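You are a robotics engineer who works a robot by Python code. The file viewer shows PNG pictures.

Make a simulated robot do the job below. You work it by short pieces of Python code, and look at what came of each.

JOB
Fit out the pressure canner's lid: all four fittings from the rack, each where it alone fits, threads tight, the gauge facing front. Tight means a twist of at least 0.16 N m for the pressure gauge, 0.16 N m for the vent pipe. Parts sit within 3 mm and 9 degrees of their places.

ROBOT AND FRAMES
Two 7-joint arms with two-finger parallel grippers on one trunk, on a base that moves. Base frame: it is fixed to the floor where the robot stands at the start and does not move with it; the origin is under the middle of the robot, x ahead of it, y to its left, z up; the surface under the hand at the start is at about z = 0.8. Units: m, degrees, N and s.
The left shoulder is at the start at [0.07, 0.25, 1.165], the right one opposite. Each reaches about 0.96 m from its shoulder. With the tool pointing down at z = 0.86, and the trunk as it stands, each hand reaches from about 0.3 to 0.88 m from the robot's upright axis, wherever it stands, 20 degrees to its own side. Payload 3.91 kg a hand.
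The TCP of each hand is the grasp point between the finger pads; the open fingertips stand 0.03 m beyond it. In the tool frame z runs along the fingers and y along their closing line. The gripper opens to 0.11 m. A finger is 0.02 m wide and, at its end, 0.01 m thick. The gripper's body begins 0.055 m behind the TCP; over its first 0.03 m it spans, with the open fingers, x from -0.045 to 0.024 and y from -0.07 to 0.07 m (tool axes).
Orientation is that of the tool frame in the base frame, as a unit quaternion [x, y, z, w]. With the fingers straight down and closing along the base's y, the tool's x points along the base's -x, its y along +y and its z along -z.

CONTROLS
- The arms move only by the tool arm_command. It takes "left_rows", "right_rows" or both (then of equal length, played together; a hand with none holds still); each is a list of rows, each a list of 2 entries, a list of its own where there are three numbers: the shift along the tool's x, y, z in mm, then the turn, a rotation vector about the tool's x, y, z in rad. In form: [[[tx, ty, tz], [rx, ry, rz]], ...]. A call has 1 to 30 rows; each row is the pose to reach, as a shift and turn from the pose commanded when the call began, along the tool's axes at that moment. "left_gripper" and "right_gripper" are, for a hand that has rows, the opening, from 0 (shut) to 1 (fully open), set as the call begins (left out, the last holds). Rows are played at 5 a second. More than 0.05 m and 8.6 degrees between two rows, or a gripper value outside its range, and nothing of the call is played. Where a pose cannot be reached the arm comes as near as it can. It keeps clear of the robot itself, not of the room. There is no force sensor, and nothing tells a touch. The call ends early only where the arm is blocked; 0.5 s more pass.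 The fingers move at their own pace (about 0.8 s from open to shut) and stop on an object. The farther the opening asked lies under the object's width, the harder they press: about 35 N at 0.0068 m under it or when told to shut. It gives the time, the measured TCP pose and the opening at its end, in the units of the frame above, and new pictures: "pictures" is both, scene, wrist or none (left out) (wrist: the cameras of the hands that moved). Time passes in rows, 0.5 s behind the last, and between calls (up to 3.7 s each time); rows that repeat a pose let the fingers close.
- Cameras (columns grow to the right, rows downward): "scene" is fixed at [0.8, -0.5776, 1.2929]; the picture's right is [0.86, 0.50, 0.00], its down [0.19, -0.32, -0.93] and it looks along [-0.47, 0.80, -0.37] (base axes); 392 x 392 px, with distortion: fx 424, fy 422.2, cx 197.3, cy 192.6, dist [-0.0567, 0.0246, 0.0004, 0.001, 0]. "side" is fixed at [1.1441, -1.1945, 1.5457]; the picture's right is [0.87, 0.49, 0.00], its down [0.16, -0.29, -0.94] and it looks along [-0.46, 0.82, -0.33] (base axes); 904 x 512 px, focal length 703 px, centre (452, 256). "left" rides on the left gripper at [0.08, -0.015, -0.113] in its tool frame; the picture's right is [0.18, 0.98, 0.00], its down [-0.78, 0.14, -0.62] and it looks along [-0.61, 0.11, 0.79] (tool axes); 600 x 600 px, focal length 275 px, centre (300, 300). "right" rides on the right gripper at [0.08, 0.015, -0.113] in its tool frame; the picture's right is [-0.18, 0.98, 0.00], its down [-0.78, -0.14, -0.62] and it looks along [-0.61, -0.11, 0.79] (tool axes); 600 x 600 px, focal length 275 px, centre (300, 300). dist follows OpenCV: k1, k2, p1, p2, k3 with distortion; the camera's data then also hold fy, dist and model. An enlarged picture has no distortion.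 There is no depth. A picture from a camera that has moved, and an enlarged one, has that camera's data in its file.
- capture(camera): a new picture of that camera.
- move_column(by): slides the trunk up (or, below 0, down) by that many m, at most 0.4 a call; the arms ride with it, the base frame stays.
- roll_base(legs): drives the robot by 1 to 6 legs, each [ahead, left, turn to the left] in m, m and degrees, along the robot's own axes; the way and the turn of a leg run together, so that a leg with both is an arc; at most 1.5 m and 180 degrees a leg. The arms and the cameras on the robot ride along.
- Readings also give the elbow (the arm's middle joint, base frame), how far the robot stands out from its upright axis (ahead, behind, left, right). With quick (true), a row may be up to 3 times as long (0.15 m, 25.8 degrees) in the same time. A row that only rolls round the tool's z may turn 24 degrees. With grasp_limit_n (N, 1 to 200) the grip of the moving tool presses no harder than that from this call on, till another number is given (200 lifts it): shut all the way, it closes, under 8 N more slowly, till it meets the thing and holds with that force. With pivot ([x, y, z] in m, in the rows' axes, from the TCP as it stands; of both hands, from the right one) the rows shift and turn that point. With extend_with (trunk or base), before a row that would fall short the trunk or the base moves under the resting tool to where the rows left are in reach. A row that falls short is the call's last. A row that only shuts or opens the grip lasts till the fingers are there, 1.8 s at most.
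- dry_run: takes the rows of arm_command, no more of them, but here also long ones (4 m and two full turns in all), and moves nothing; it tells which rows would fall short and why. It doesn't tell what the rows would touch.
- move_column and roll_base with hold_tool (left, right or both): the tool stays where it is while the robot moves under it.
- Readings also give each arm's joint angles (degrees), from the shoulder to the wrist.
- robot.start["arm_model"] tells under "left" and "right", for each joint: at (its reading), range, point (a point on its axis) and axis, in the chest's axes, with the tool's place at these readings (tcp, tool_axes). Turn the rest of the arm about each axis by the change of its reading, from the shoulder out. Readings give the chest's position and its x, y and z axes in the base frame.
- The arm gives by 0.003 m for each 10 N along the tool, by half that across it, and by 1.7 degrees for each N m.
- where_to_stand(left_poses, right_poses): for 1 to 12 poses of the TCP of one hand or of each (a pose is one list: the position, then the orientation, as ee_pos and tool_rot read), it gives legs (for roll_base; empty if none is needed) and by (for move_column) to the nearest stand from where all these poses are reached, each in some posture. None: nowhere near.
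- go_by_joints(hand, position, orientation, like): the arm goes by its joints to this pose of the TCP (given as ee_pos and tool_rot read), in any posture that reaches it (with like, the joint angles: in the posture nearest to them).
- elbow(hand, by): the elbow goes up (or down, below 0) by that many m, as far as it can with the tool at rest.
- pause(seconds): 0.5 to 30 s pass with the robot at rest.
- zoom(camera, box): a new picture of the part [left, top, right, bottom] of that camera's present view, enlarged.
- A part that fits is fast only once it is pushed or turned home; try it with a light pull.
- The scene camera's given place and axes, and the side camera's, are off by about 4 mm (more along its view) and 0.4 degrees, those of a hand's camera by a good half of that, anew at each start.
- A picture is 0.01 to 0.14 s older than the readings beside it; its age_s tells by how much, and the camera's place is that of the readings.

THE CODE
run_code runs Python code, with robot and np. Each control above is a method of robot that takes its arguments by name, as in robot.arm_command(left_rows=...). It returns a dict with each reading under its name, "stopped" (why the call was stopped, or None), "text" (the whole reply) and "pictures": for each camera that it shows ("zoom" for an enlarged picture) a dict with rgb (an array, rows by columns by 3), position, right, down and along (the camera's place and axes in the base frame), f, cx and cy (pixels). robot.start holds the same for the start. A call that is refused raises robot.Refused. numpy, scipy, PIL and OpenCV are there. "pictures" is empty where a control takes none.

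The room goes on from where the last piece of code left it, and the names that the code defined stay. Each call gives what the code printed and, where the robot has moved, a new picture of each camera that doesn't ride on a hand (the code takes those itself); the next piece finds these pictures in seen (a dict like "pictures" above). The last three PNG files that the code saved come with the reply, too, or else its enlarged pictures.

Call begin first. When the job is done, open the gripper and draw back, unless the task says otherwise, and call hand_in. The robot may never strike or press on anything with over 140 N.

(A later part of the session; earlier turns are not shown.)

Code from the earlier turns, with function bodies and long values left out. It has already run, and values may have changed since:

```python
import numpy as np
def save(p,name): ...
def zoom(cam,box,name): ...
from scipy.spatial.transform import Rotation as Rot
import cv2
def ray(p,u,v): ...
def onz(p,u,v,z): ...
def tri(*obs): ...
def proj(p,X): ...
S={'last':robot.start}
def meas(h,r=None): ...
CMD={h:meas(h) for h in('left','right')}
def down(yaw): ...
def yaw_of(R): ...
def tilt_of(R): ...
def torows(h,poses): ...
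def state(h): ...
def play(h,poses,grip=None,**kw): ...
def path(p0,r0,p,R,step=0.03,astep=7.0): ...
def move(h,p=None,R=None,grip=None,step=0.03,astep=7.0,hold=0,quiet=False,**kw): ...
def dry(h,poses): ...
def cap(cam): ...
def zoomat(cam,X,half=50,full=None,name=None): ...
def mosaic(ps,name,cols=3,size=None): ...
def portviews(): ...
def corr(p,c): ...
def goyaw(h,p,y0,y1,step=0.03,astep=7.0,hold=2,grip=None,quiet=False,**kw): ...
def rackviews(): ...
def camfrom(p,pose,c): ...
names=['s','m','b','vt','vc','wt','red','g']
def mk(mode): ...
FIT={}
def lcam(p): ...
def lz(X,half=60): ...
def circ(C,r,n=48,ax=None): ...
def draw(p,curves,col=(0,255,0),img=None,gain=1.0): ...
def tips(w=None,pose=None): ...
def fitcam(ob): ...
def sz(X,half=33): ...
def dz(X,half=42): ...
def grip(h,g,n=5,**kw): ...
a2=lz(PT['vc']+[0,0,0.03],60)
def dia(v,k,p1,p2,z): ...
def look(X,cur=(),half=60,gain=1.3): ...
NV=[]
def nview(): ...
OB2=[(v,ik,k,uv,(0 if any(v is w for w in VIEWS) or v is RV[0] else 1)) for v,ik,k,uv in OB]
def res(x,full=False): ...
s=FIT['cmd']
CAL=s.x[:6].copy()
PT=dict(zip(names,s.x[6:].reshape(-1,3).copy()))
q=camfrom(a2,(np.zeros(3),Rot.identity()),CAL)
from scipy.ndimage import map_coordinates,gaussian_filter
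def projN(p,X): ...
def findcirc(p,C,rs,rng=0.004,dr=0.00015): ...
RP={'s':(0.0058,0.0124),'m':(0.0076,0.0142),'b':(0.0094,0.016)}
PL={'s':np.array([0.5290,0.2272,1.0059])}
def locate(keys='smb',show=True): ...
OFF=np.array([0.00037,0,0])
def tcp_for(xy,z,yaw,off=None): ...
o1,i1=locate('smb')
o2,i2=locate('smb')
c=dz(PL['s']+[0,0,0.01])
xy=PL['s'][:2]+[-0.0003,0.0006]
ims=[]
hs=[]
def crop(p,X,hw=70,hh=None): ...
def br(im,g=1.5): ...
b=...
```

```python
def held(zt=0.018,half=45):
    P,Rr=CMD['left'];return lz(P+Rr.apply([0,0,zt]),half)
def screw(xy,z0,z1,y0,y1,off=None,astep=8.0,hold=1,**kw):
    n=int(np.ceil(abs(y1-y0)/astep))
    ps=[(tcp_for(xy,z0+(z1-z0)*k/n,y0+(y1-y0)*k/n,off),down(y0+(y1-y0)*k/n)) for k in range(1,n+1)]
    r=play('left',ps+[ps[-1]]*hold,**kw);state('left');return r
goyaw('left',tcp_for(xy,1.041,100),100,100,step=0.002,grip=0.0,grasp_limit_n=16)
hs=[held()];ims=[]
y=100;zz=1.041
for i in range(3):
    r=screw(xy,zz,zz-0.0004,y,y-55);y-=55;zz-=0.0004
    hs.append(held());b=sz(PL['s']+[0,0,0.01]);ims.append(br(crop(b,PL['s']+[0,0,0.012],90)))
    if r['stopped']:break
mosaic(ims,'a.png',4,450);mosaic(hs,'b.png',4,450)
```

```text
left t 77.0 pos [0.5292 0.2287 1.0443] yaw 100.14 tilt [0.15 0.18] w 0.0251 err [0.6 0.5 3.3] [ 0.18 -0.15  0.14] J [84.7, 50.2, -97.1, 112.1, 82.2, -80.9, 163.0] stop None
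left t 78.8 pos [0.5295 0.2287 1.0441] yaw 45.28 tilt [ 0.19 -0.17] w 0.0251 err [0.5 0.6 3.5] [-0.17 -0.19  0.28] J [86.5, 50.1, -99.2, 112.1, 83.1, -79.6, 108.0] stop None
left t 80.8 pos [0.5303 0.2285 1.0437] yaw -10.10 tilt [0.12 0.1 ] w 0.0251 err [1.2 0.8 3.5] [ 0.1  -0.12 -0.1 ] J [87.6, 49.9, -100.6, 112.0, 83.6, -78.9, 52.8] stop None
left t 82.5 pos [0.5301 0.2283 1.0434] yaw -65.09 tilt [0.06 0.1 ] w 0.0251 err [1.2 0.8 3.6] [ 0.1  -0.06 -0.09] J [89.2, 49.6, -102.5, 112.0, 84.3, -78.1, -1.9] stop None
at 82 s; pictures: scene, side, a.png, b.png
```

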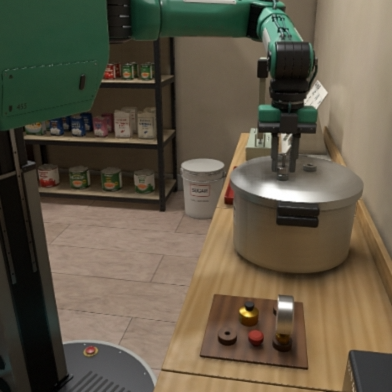

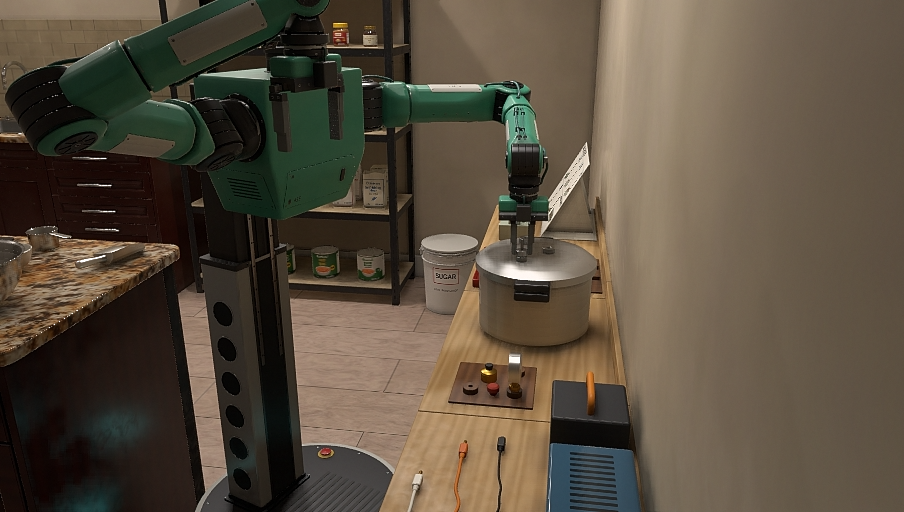

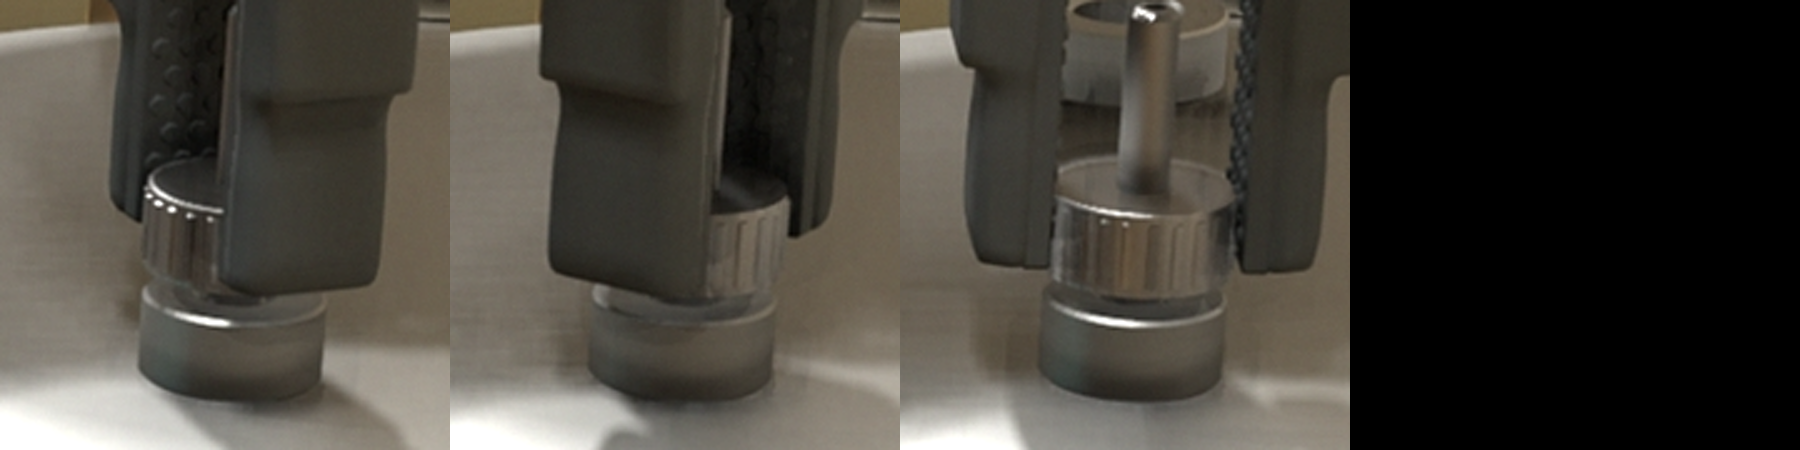

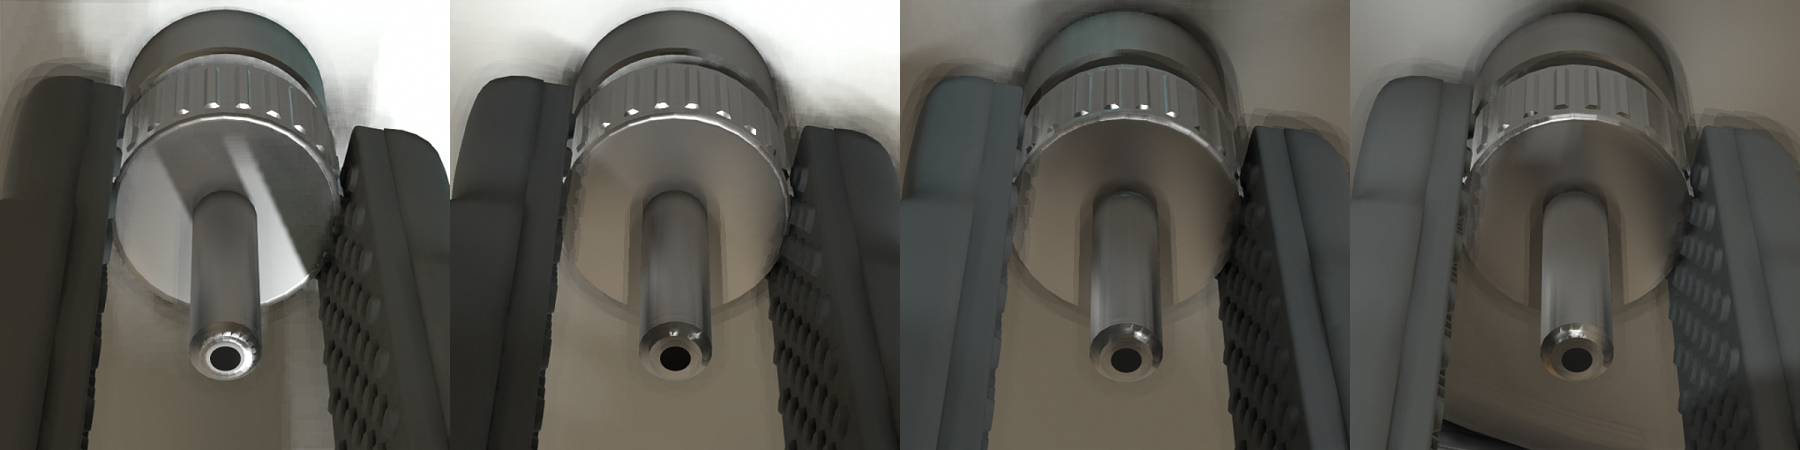

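```python
hs=[held()];ims=[]
for i in range(3):
    r=screw(xy,zz,zz-0.0002,y,y-53);y-=53;zz-=0.0002
    hs.append(held());b=sz(PL['s']+[0,0,0.01]);ims.append(br(crop(b,PL['s']+[0,0,0.012],90)))
    if r['stopped']:break
mosaic(ims,'a.png',4,450);mosaic(hs,'b.png',4,450)
```

```text
left t 84.3 pos [0.5299 0.2284 1.0432] yaw -118.31 tilt [ 0.12 -0.2 ] w 0.0251 err [1.4 0.9 3.6] [-0.2  -0.12 -0.31] J [91.0, 49.5, -104.7, 112.2, 85.0, -76.6, -55.0] stop None
left t 86.0 pos [0.5297 0.2291 1.0415] yaw -171.05 tilt [ 0.25 -0.21] w 0.0251 err [1.4 1.4 2.1] [-0.21 -0.25 -0.05] J [91.3, 49.4, -105.7, 112.1, 84.9, -75.7, -107.8] stop None
left t 87.7 pos [0.5298 0.2293 1.0412] yaw 135.84 tilt [ 0.21 -0.09] w 0.0251 err [1.4 1.2 2. ] [-0.09 -0.21 -0.16] J [90.9, 49.4, -105.8, 112.0, 84.5, -75.4, -160.9] stop None
at 88 s; pictures: scene, side, a.png, b.png
```

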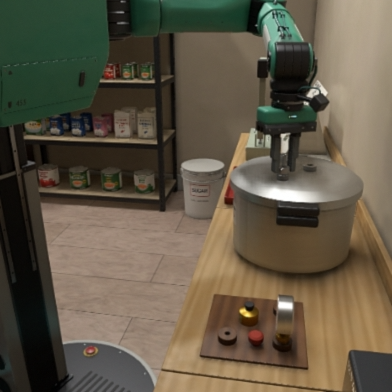

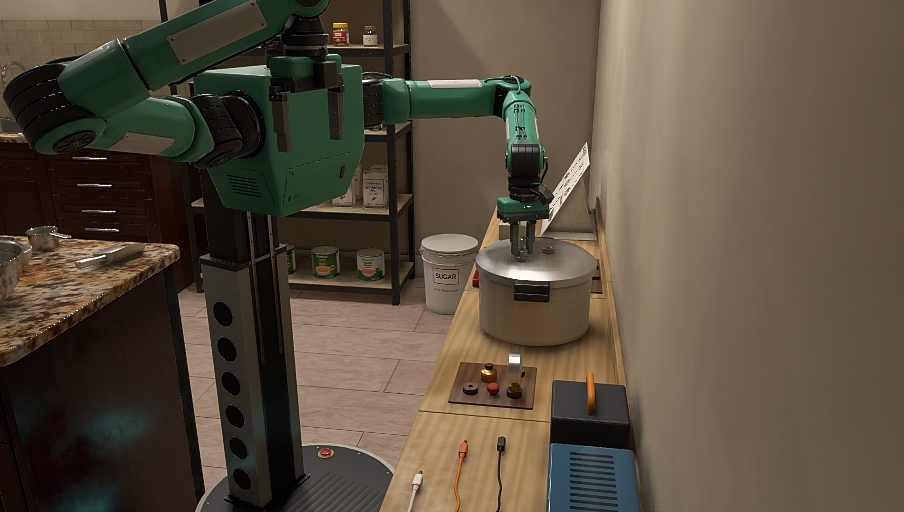

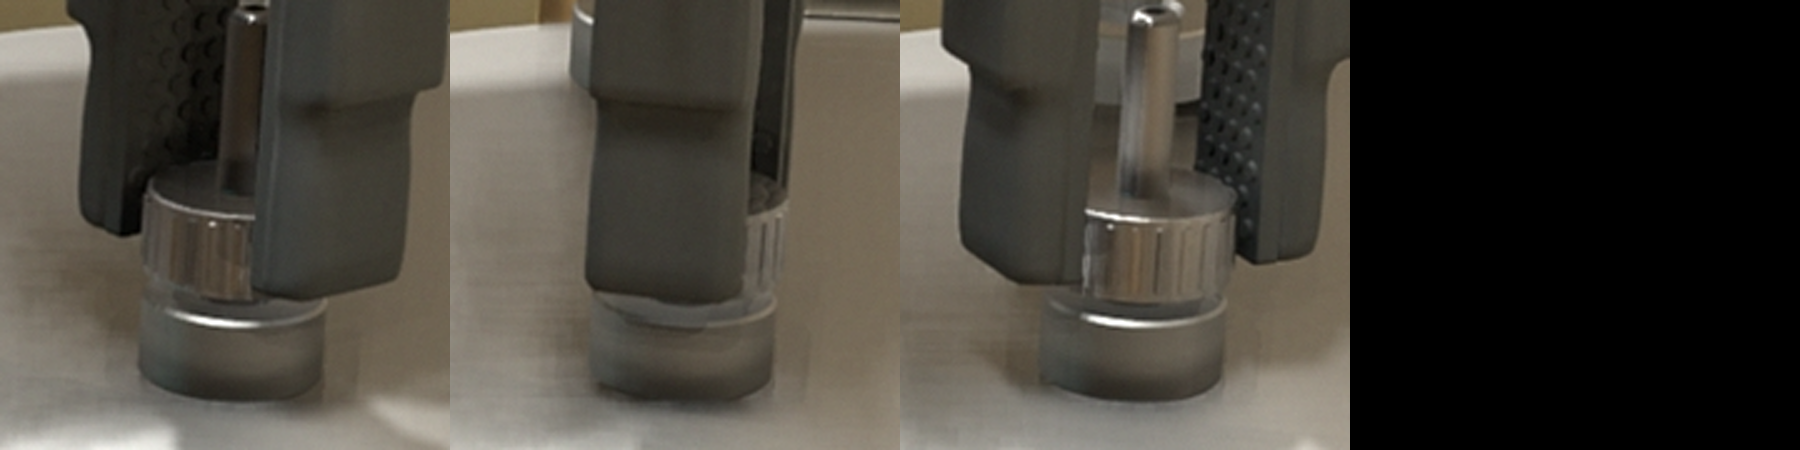

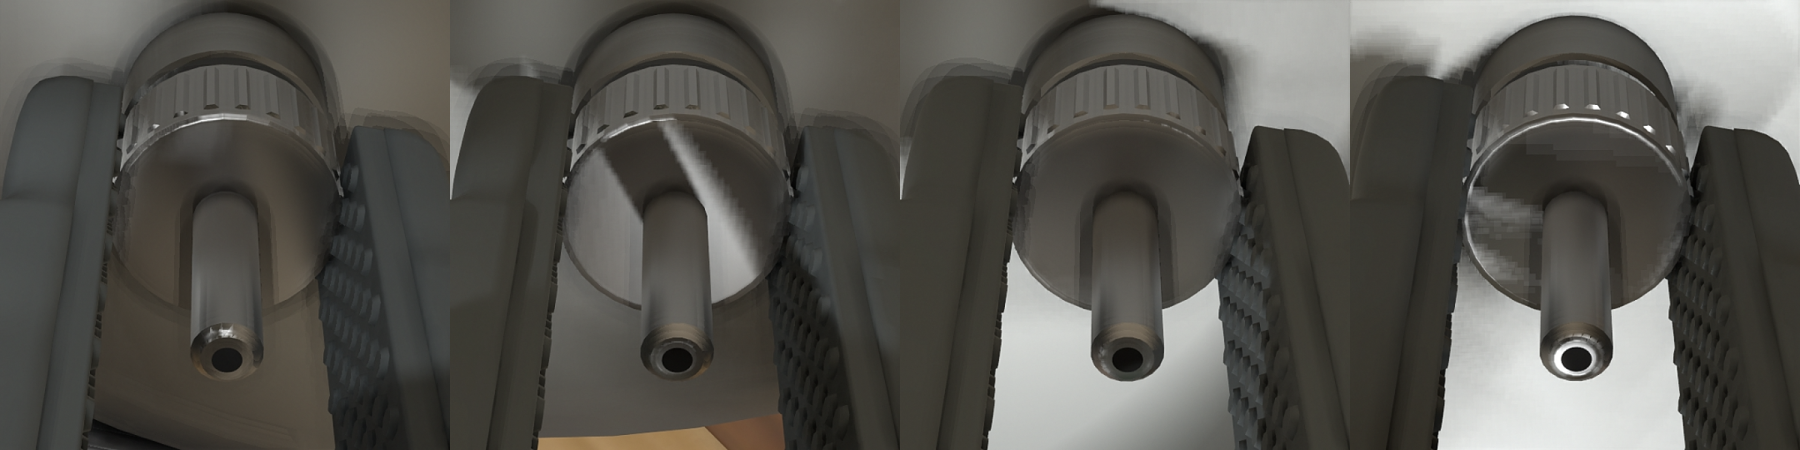

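```python
Z0=np.zeros(3)
def rewind(xy,z,y0,y1,g=0.42):
    goyaw('left',[xy[0],xy[1],z],y0,y0,hold=0,quiet=True)
    play('left',[CMD['left']]*3,g)
    n=int(np.ceil(abs(y1-y0)/20));ps=[(np.array([xy[0],xy[1],z]),down(y0+(y1-y0)*k/n)) for k in range(1,n+1)]
    for i in range(0,n,8):
        r=play('left',ps[i:i+8])
        if r['stopped']:break
    play('left',[CMD['left']]*2);state('left')
rewind(xy,1.0415,y,100);y=100;zz=1.0415
p=held(half=55);X,sc=findcirc(p,[PL['s'][0],PL['s'][1],1.0059+0.003+0.012+0.0273],(0.0016,));print((X-PL['s'])*1000,sc)
b=sz(PL['s']+[0,0,0.01])
mosaic([draw(p,[circ(X,0.0016)]),br(crop(b,PL['s']+[0,0,0.012],110))],'a.png',2,700)
```

```text
left t 94.3 pos [0.5289 0.23   1.0434] yaw 99.82 tilt [-0.25  0.06] w 0.0458 err [0.2 2.2 1.9] [ 0.06  0.25 -0.18] J [83.4, 50.3, -95.4, 112.0, 82.1, -81.9, 162.4] stop None
[ 0.65  0.55 42.3 ] 0.8441753872141337
at 94 s; pictures: scene, side, a.png
```

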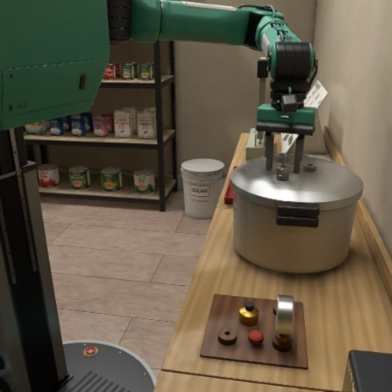

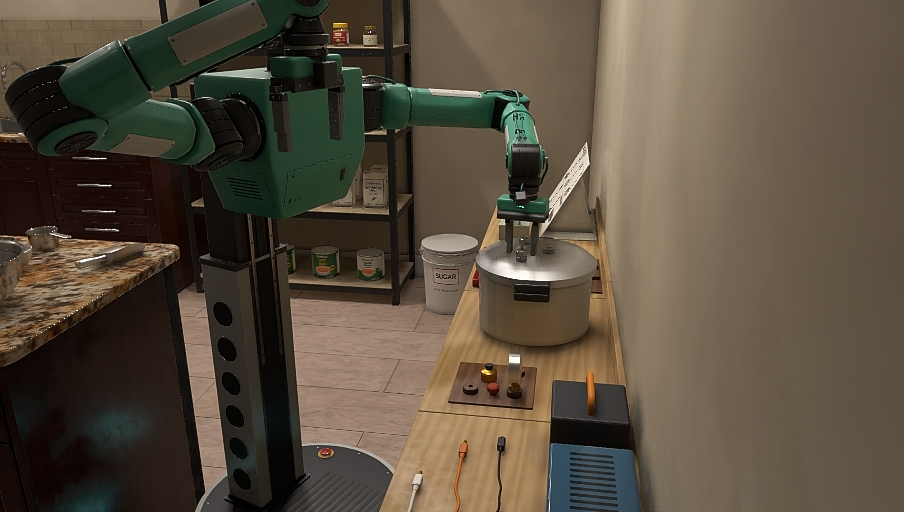

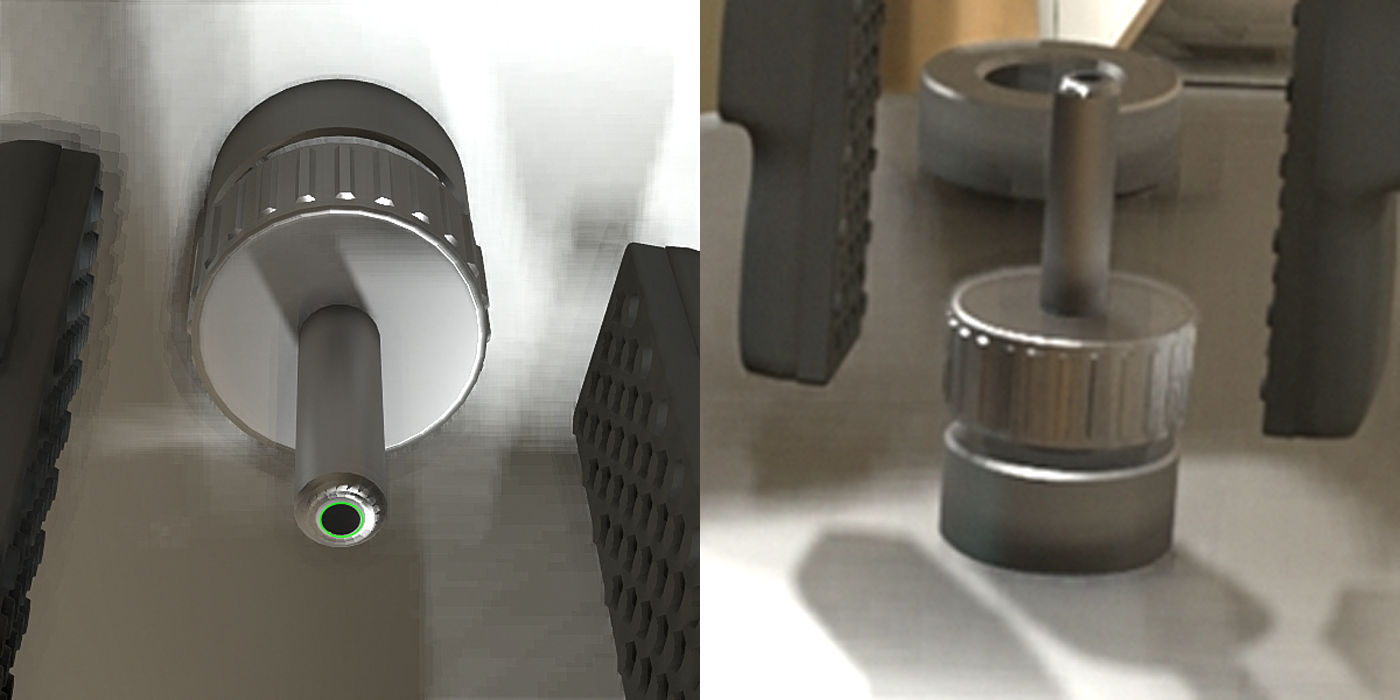

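```python
xy=PL['s'][:2]+[0.0002,0.0003]
goyaw('left',[xy[0],xy[1],1.0415],100,100,hold=0,quiet=True)
grip('left',0.0,6,grasp_limit_n=16)
hs=[held()];ims=[]
for i in range(6):
    r=screw(xy,zz,zz-0.00035,y,y-53,off=Z0);y-=53;zz-=0.00035
    hs.append(held());b=sz(PL['s']+[0,0,0.01]);ims.append(br(crop(b,PL['s']+[0,0,0.012],90)))
    if r['stopped']:break
mosaic(ims,'a.png',6,300);mosaic(hs,'b.png',4,450)
```

```text
left t 97.4 pos [0.5298 0.229  1.0425] yaw 99.82 tilt [0. 0.] w 0.0244 err [0.6 1.5 1. ] [-0.   -0.   -0.18] J [83.3, 50.2, -95.3, 112.0, 81.8, -81.8, 162.4] stop None
left t 99.2 pos [0.5298 0.229  1.0423] yaw 47.13 tilt [0. 0.] w 0.025 err [0.6 1.5 1.1] [0.   0.   0.13] J [85.1, 50.1, -97.7, 112.0, 82.6, -80.5, 109.9] stop None
left t 101.0 pos [0.5299 0.229  1.0421] yaw -6.19 tilt [-0.11  0.12] w 0.025 err [0.7 1.5 1.3] [ 0.12  0.11 -0.19] J [87.7, 49.9, -100.3, 112.0, 84.0, -79.3, 56.7] stop None
left t 102.7 pos [0.528  0.2284 1.0423] yaw -59.18 tilt [-0.2   0.11] w 0.025 err [-1.2  0.9  1.9] [ 0.11  0.2  -0.18] J [89.2, 49.8, -101.4, 112.3, 84.7, -79.2, 3.9] stop None
left t 104.4 pos [0.5279 0.2285 1.0421] yaw -111.76 tilt [0.19 0.13] w 0.025 err [-1.3  1.   2. ] [ 0.13 -0.19  0.24] J [90.0, 49.8, -102.1, 112.4, 85.0, -78.8, -48.7] stop None
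left t 106.1 pos [0.528  0.2285 1.0419] yaw -165.18 tilt [-0.1  -0.13] w 0.025 err [-1.2  1.   2.2] [-0.13  0.1  -0.18] J [90.9, 49.7, -103.5, 112.2, 85.5, -77.8, -102.3] stop None
left t 108.1 pos [0.5291 0.2297 1.0398] yaw 141.93 tilt [-0.04 -0.11] w 0.0249 err [-0.1  2.2  0.4] [-0.11  0.04 -0.07] J [90.6, 49.7, -103.7, 112.2, 85.2, -77.5, -155.1] stop None
at 108 s; pictures: scene, side, a.png, b.png
```

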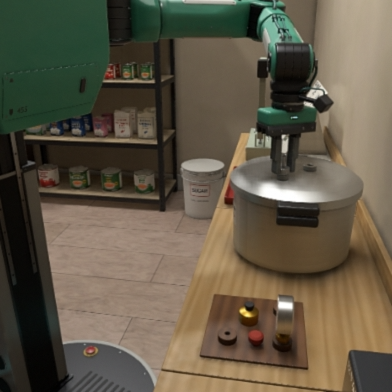

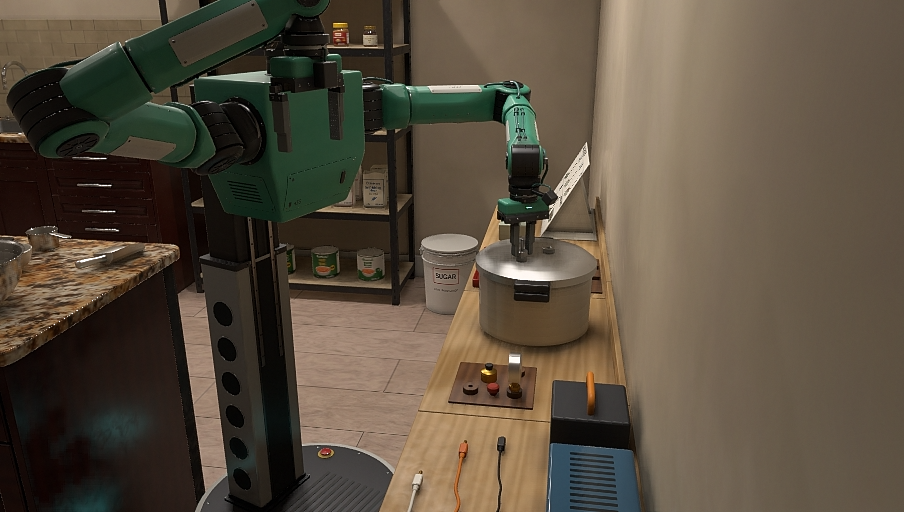

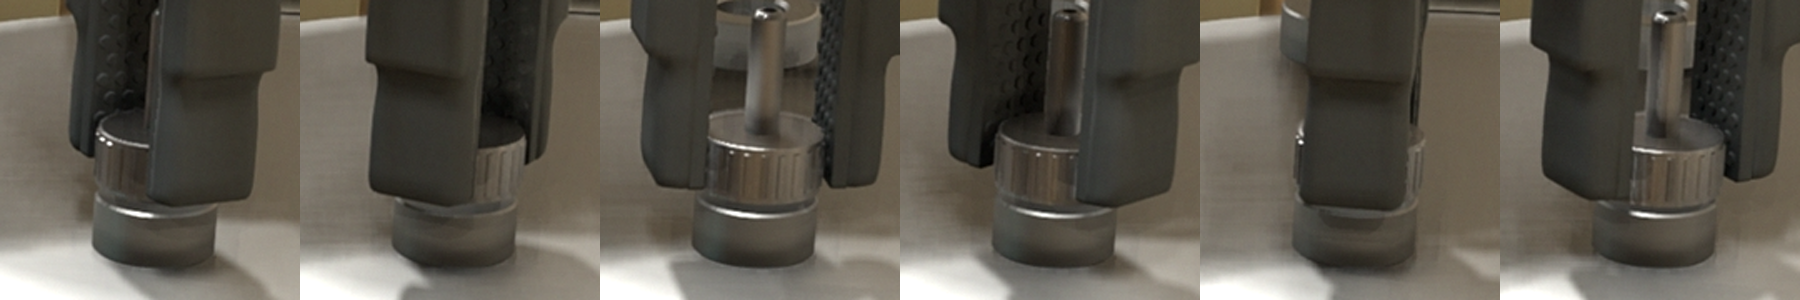

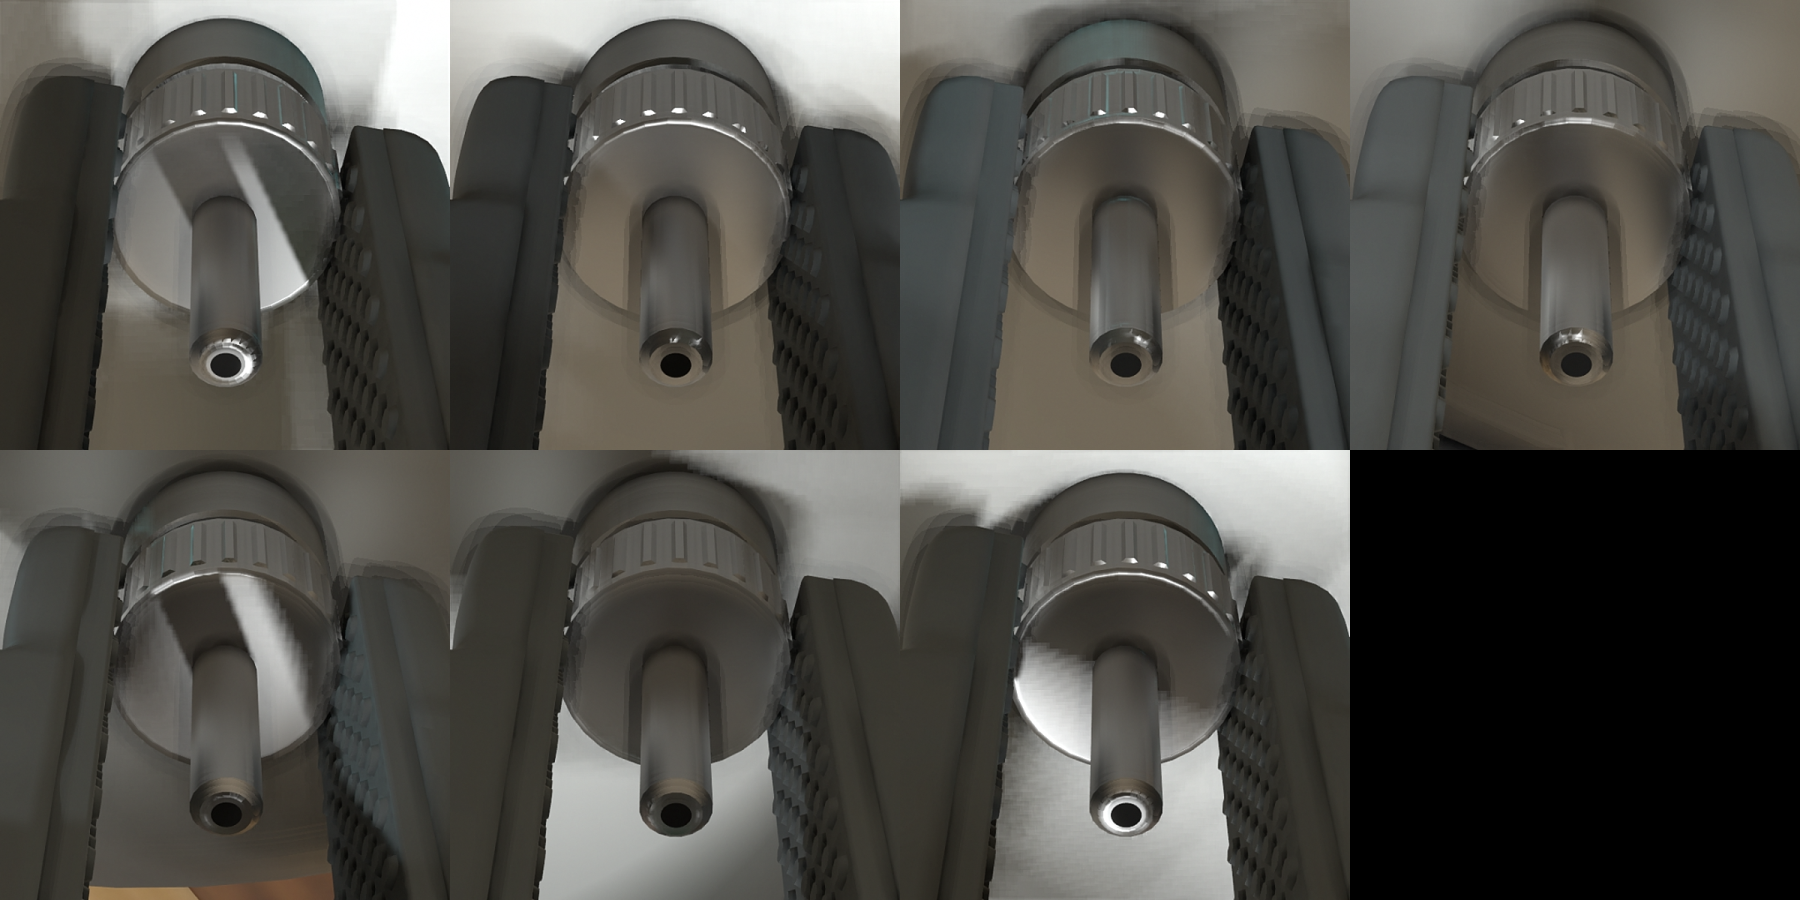

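```python
rewind(xy,1.040,y,100);y=100;zz=1.040
b=sz(PL['s']+[0,0,0.01]);g0=br(crop(b,PL['s']+[0,0,0.012],90))
grip('left',0.0,6,grasp_limit_n=16)
hs=[held()];ims=[g0]
for i in range(4):
    r=screw(xy,zz,zz-0.0002,y,y-37,off=Z0);y-=37;zz-=0.0002
    hs.append(held());b=sz(PL['s']+[0,0,0.01]);ims.append(br(crop(b,PL['s']+[0,0,0.012],90)))
    if r['stopped']:break
mosaic(ims,'a.png',5,360);mosaic([h['rgb'][:300] for h in hs],'b.png',3)
```

```text
left t 113.9 pos [0.5296 0.2293 1.041 ] yaw 99.98 tilt [0.15 0.18] w 0.0458 err [0.4 1.8 1. ] [ 0.18 -0.15 -0.02] J [83.5, 50.3, -94.7, 112.2, 82.1, -82.7, 162.7] stop None
left t 116.5 pos [0.5306 0.2289 1.0407] yaw 100.23 tilt [-0.01  0.16] w 0.0248 err [1.4 1.4 0.7] [0.16 0.01 0.23] J [83.4, 50.4, -94.6, 112.2, 82.2, -82.7, 162.7] stop None
left t 117.9 pos [0.5311 0.2288 1.0405] yaw 62.93 tilt [-0.12  0.2 ] w 0.0248 err [1.9 1.3 0.7] [ 0.2   0.12 -0.07] J [84.8, 50.2, -96.0, 112.2, 82.8, -82.1, 125.7] stop None
left t 119.2 pos [0.5303 0.2286 1.0416] yaw 26.01 tilt [0.42 0.21] w 0.0248 err [1.1 1.1 2. ] [ 0.21 -0.42  0.02] J [86.1, 50.3, -97.1, 112.5, 83.3, -81.5, 88.9] stop None
left t 120.5 pos [0.5303 0.2282 1.0414] yaw -10.91 tilt [ 0.22 -0.14] w 0.0248 err [1.1 0.7 2. ] [-0.14 -0.22  0.09] J [87.0, 50.3, -98.2, 112.4, 83.9, -80.7, 51.8] stop None
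left t 121.8 pos [0.5307 0.2295 1.0401] yaw -47.80 tilt [ 0.12 -0.3 ] w 0.0248 err [1.5 2.  0.9] [-0.3  -0.12  0.2 ] J [86.8, 50.3, -98.6, 112.2, 83.7, -80.1, 14.8] stop None
at 122 s; pictures: scene, side, a.png, b.png
```

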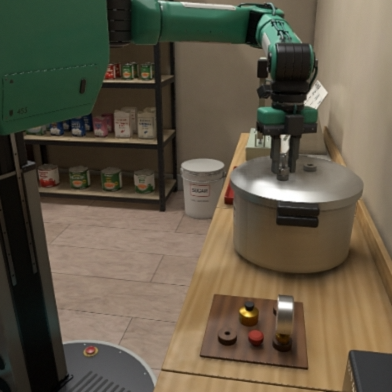

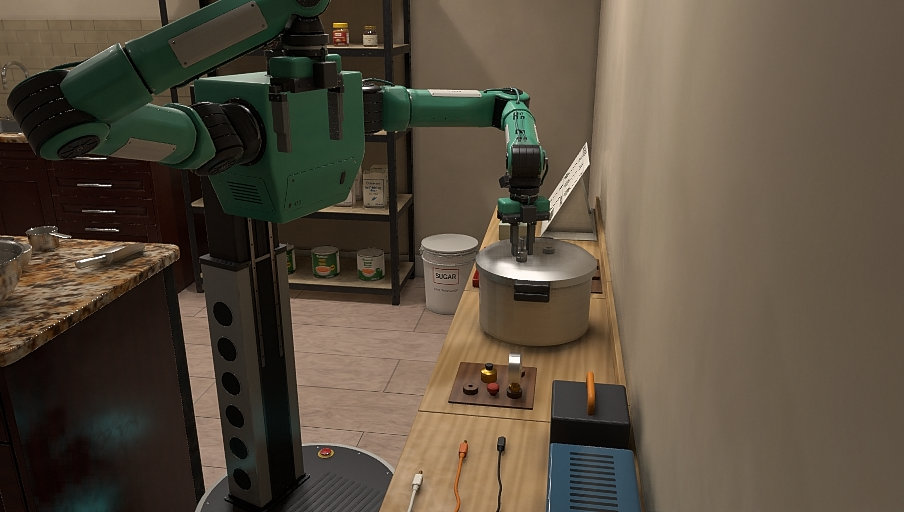

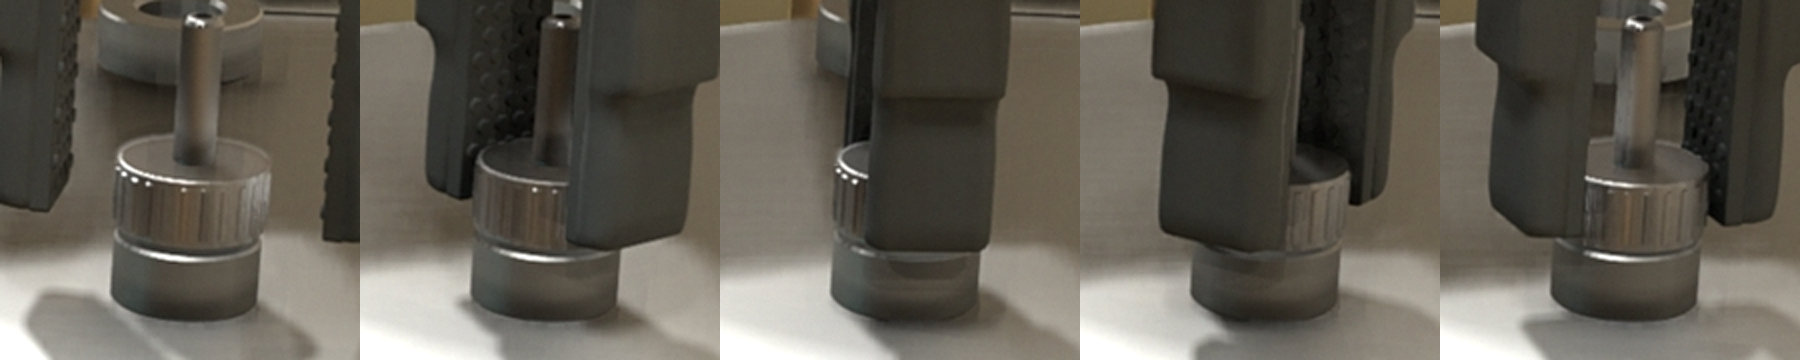

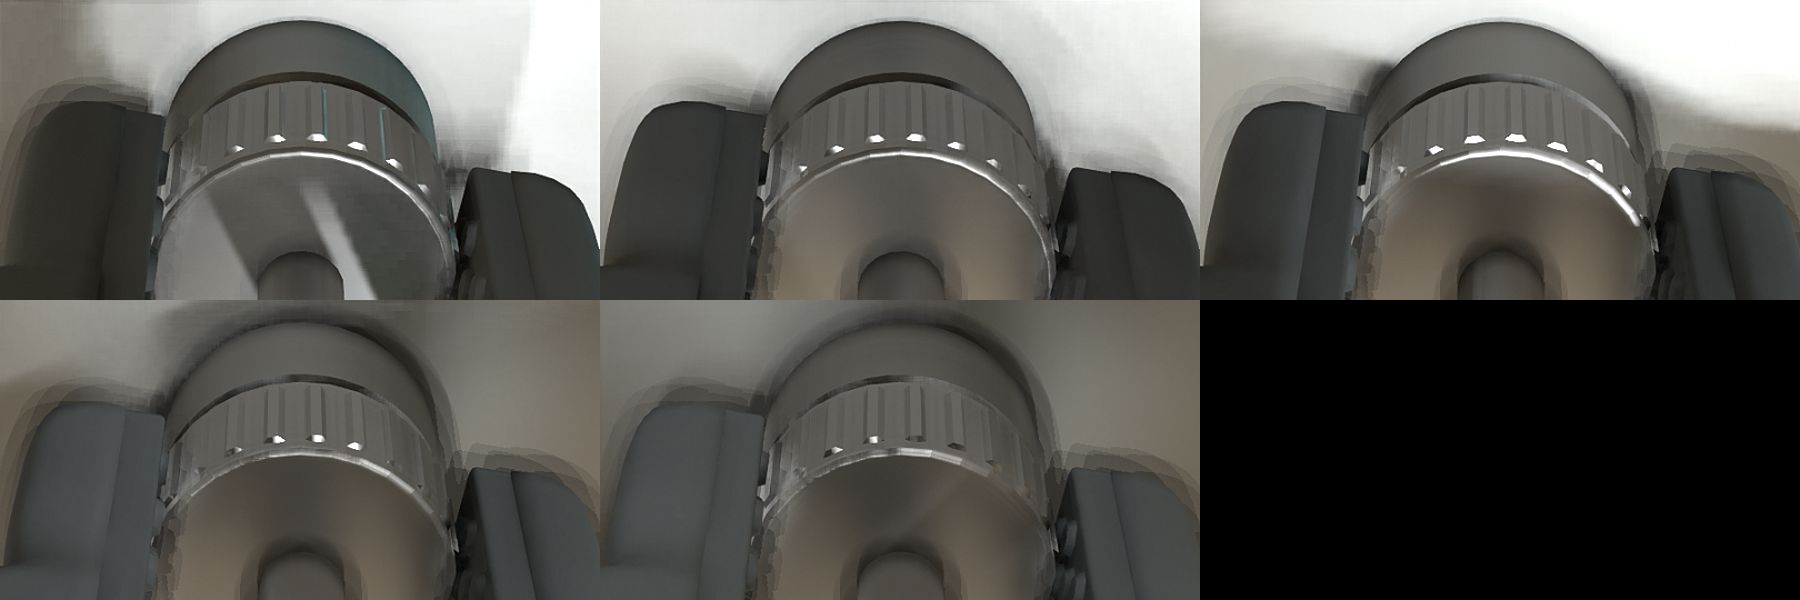

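```python
hs=[held()];ims=[];fulls=[cap('left')]
for i in range(5):
    r=screw(xy,zz,zz-0.0001,y,y-22,off=Z0,astep=6);y-=22;zz-=0.0001
    hs.append(held());b=sz(PL['s']+[0,0,0.01]);ims.append(br(crop(b,PL['s']+[0,0,0.012],90)))
    if r['stopped']:break
mosaic(ims,'a.png',5,360);mosaic([br(h['rgb'][:300],1.3) for h in hs],'b.png',3)
```

```text
left t 123.0 pos [0.5305 0.2294 1.04  ] yaw -69.89 tilt [-0.04 -0.25] w 0.0248 err [1.3 1.9 0.9] [-0.25  0.04  0.11] J [86.6, 50.2, -98.4, 112.1, 83.8, -80.4, -7.3] stop None
left t 124.1 pos [0.5302 0.2293 1.0399] yaw -91.78 tilt [ 0.08 -0.24] w 0.0248 err [1.  1.8 0.9] [-0.24 -0.08  0.22] J [88.4, 50.1, -100.1, 112.3, 84.7, -79.7, -29.2] stop None
left t 125.3 pos [0.5288 0.2289 1.0398] yaw -114.24 tilt [0. 0.] w 0.0248 err [-0.4  1.4  0.9] [ 0.    0.   -0.24] J [89.5, 49.9, -101.3, 112.2, 85.2, -79.1, -51.4] stop None
left t 126.4 pos [0.5286 0.229  1.0397] yaw -136.10 tilt [-0.11 -0.04] w 0.0248 err [-0.6  1.5  0.9] [-0.04  0.11 -0.1 ] J [89.3, 50.0, -101.1, 112.3, 85.1, -79.4, -73.2] stop None
left t 127.6 pos [0.5285 0.2292 1.0396] yaw -158.10 tilt [-0.09 -0.13] w 0.0248 err [-0.7  1.7  0.9] [-0.13  0.09 -0.1 ] J [90.5, 49.9, -102.2, 112.4, 85.6, -78.9, -95.1] stop None
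at 128 s; pictures: scene, side, a.png, b.png
```

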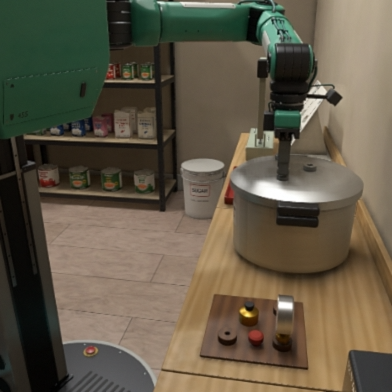

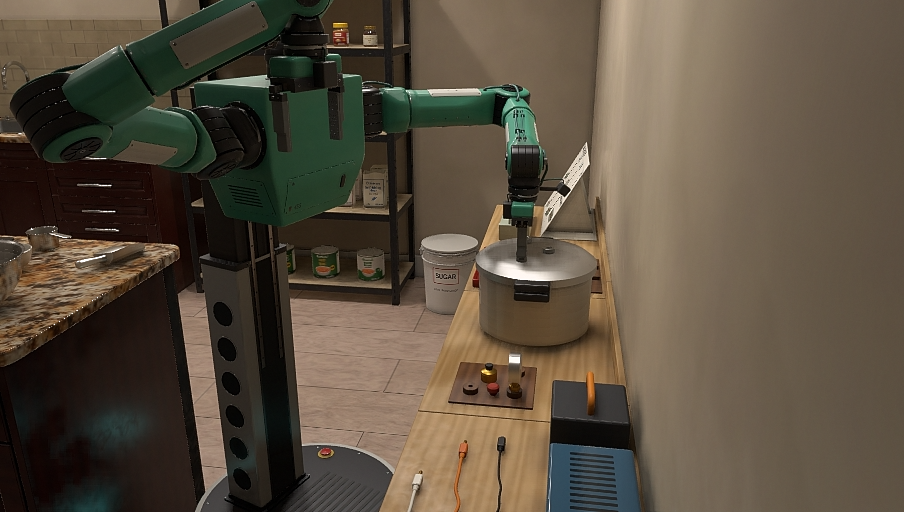

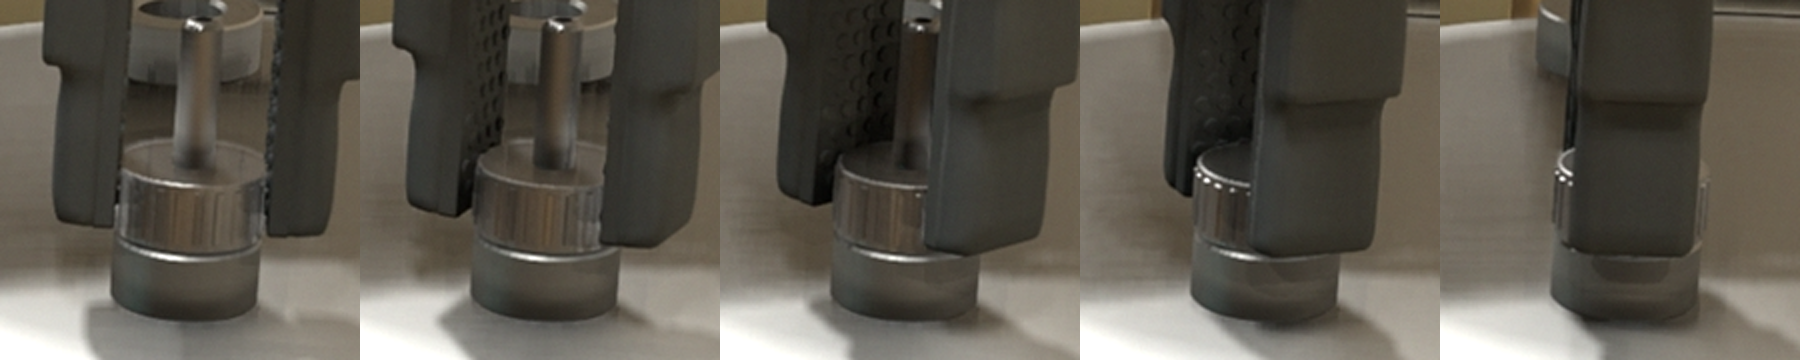

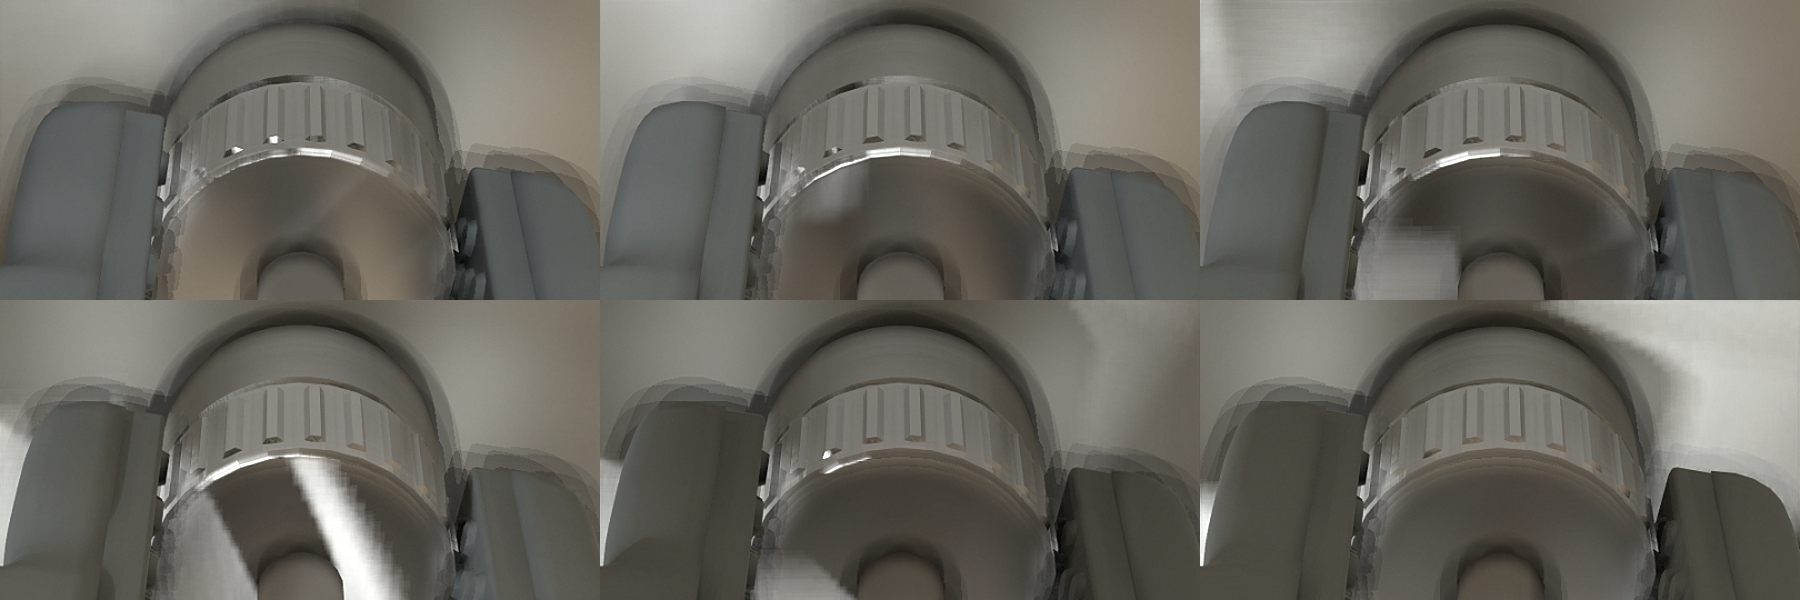

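```python
hs=[held()];ims=[]
for i in range(3):
    r=screw(xy,zz,zz-0.0001,y,y-22,off=Z0,astep=6);y-=22;zz-=0.0001
    hs.append(held());b=sz(PL['s']+[0,0,0.01]);ims.append(br(crop(b,PL['s']+[0,0,0.012],90)))
    if r['stopped']:break
mosaic(ims,'a.png',5,360);mosaic([br(h['rgb'][:300],1.3) for h in hs],'b.png',2)
```

```text
left t 128.8 pos [0.5284 0.2294 1.0395] yaw 179.89 tilt [-0.11  0.34] w 0.0248 err [-0.8  1.9  0.9] [ 0.34  0.11 -0.11] J [90.2, 49.9, -101.8, 112.5, 85.4, -79.2, -117.1] stop None
left t 129.9 pos [0.5288 0.2291 1.0401] yaw 158.10 tilt [-0.22  0.04] w 0.0248 err [-0.4  1.6  1.6] [0.04 0.22 0.1 ] J [90.4, 49.8, -102.3, 112.2, 85.7, -78.8, -139.2] stop None
left t 131.0 pos [0.5289 0.2291 1.04  ] yaw 136.10 tilt [-0.06  0.15] w 0.0248 err [-0.3  1.6  1.6] [0.15 0.06 0.1 ] J [90.7, 49.7, -102.9, 112.3, 85.5, -78.4, -160.9] stop None
at 131 s; pictures: scene, side, a.png, b.png
```

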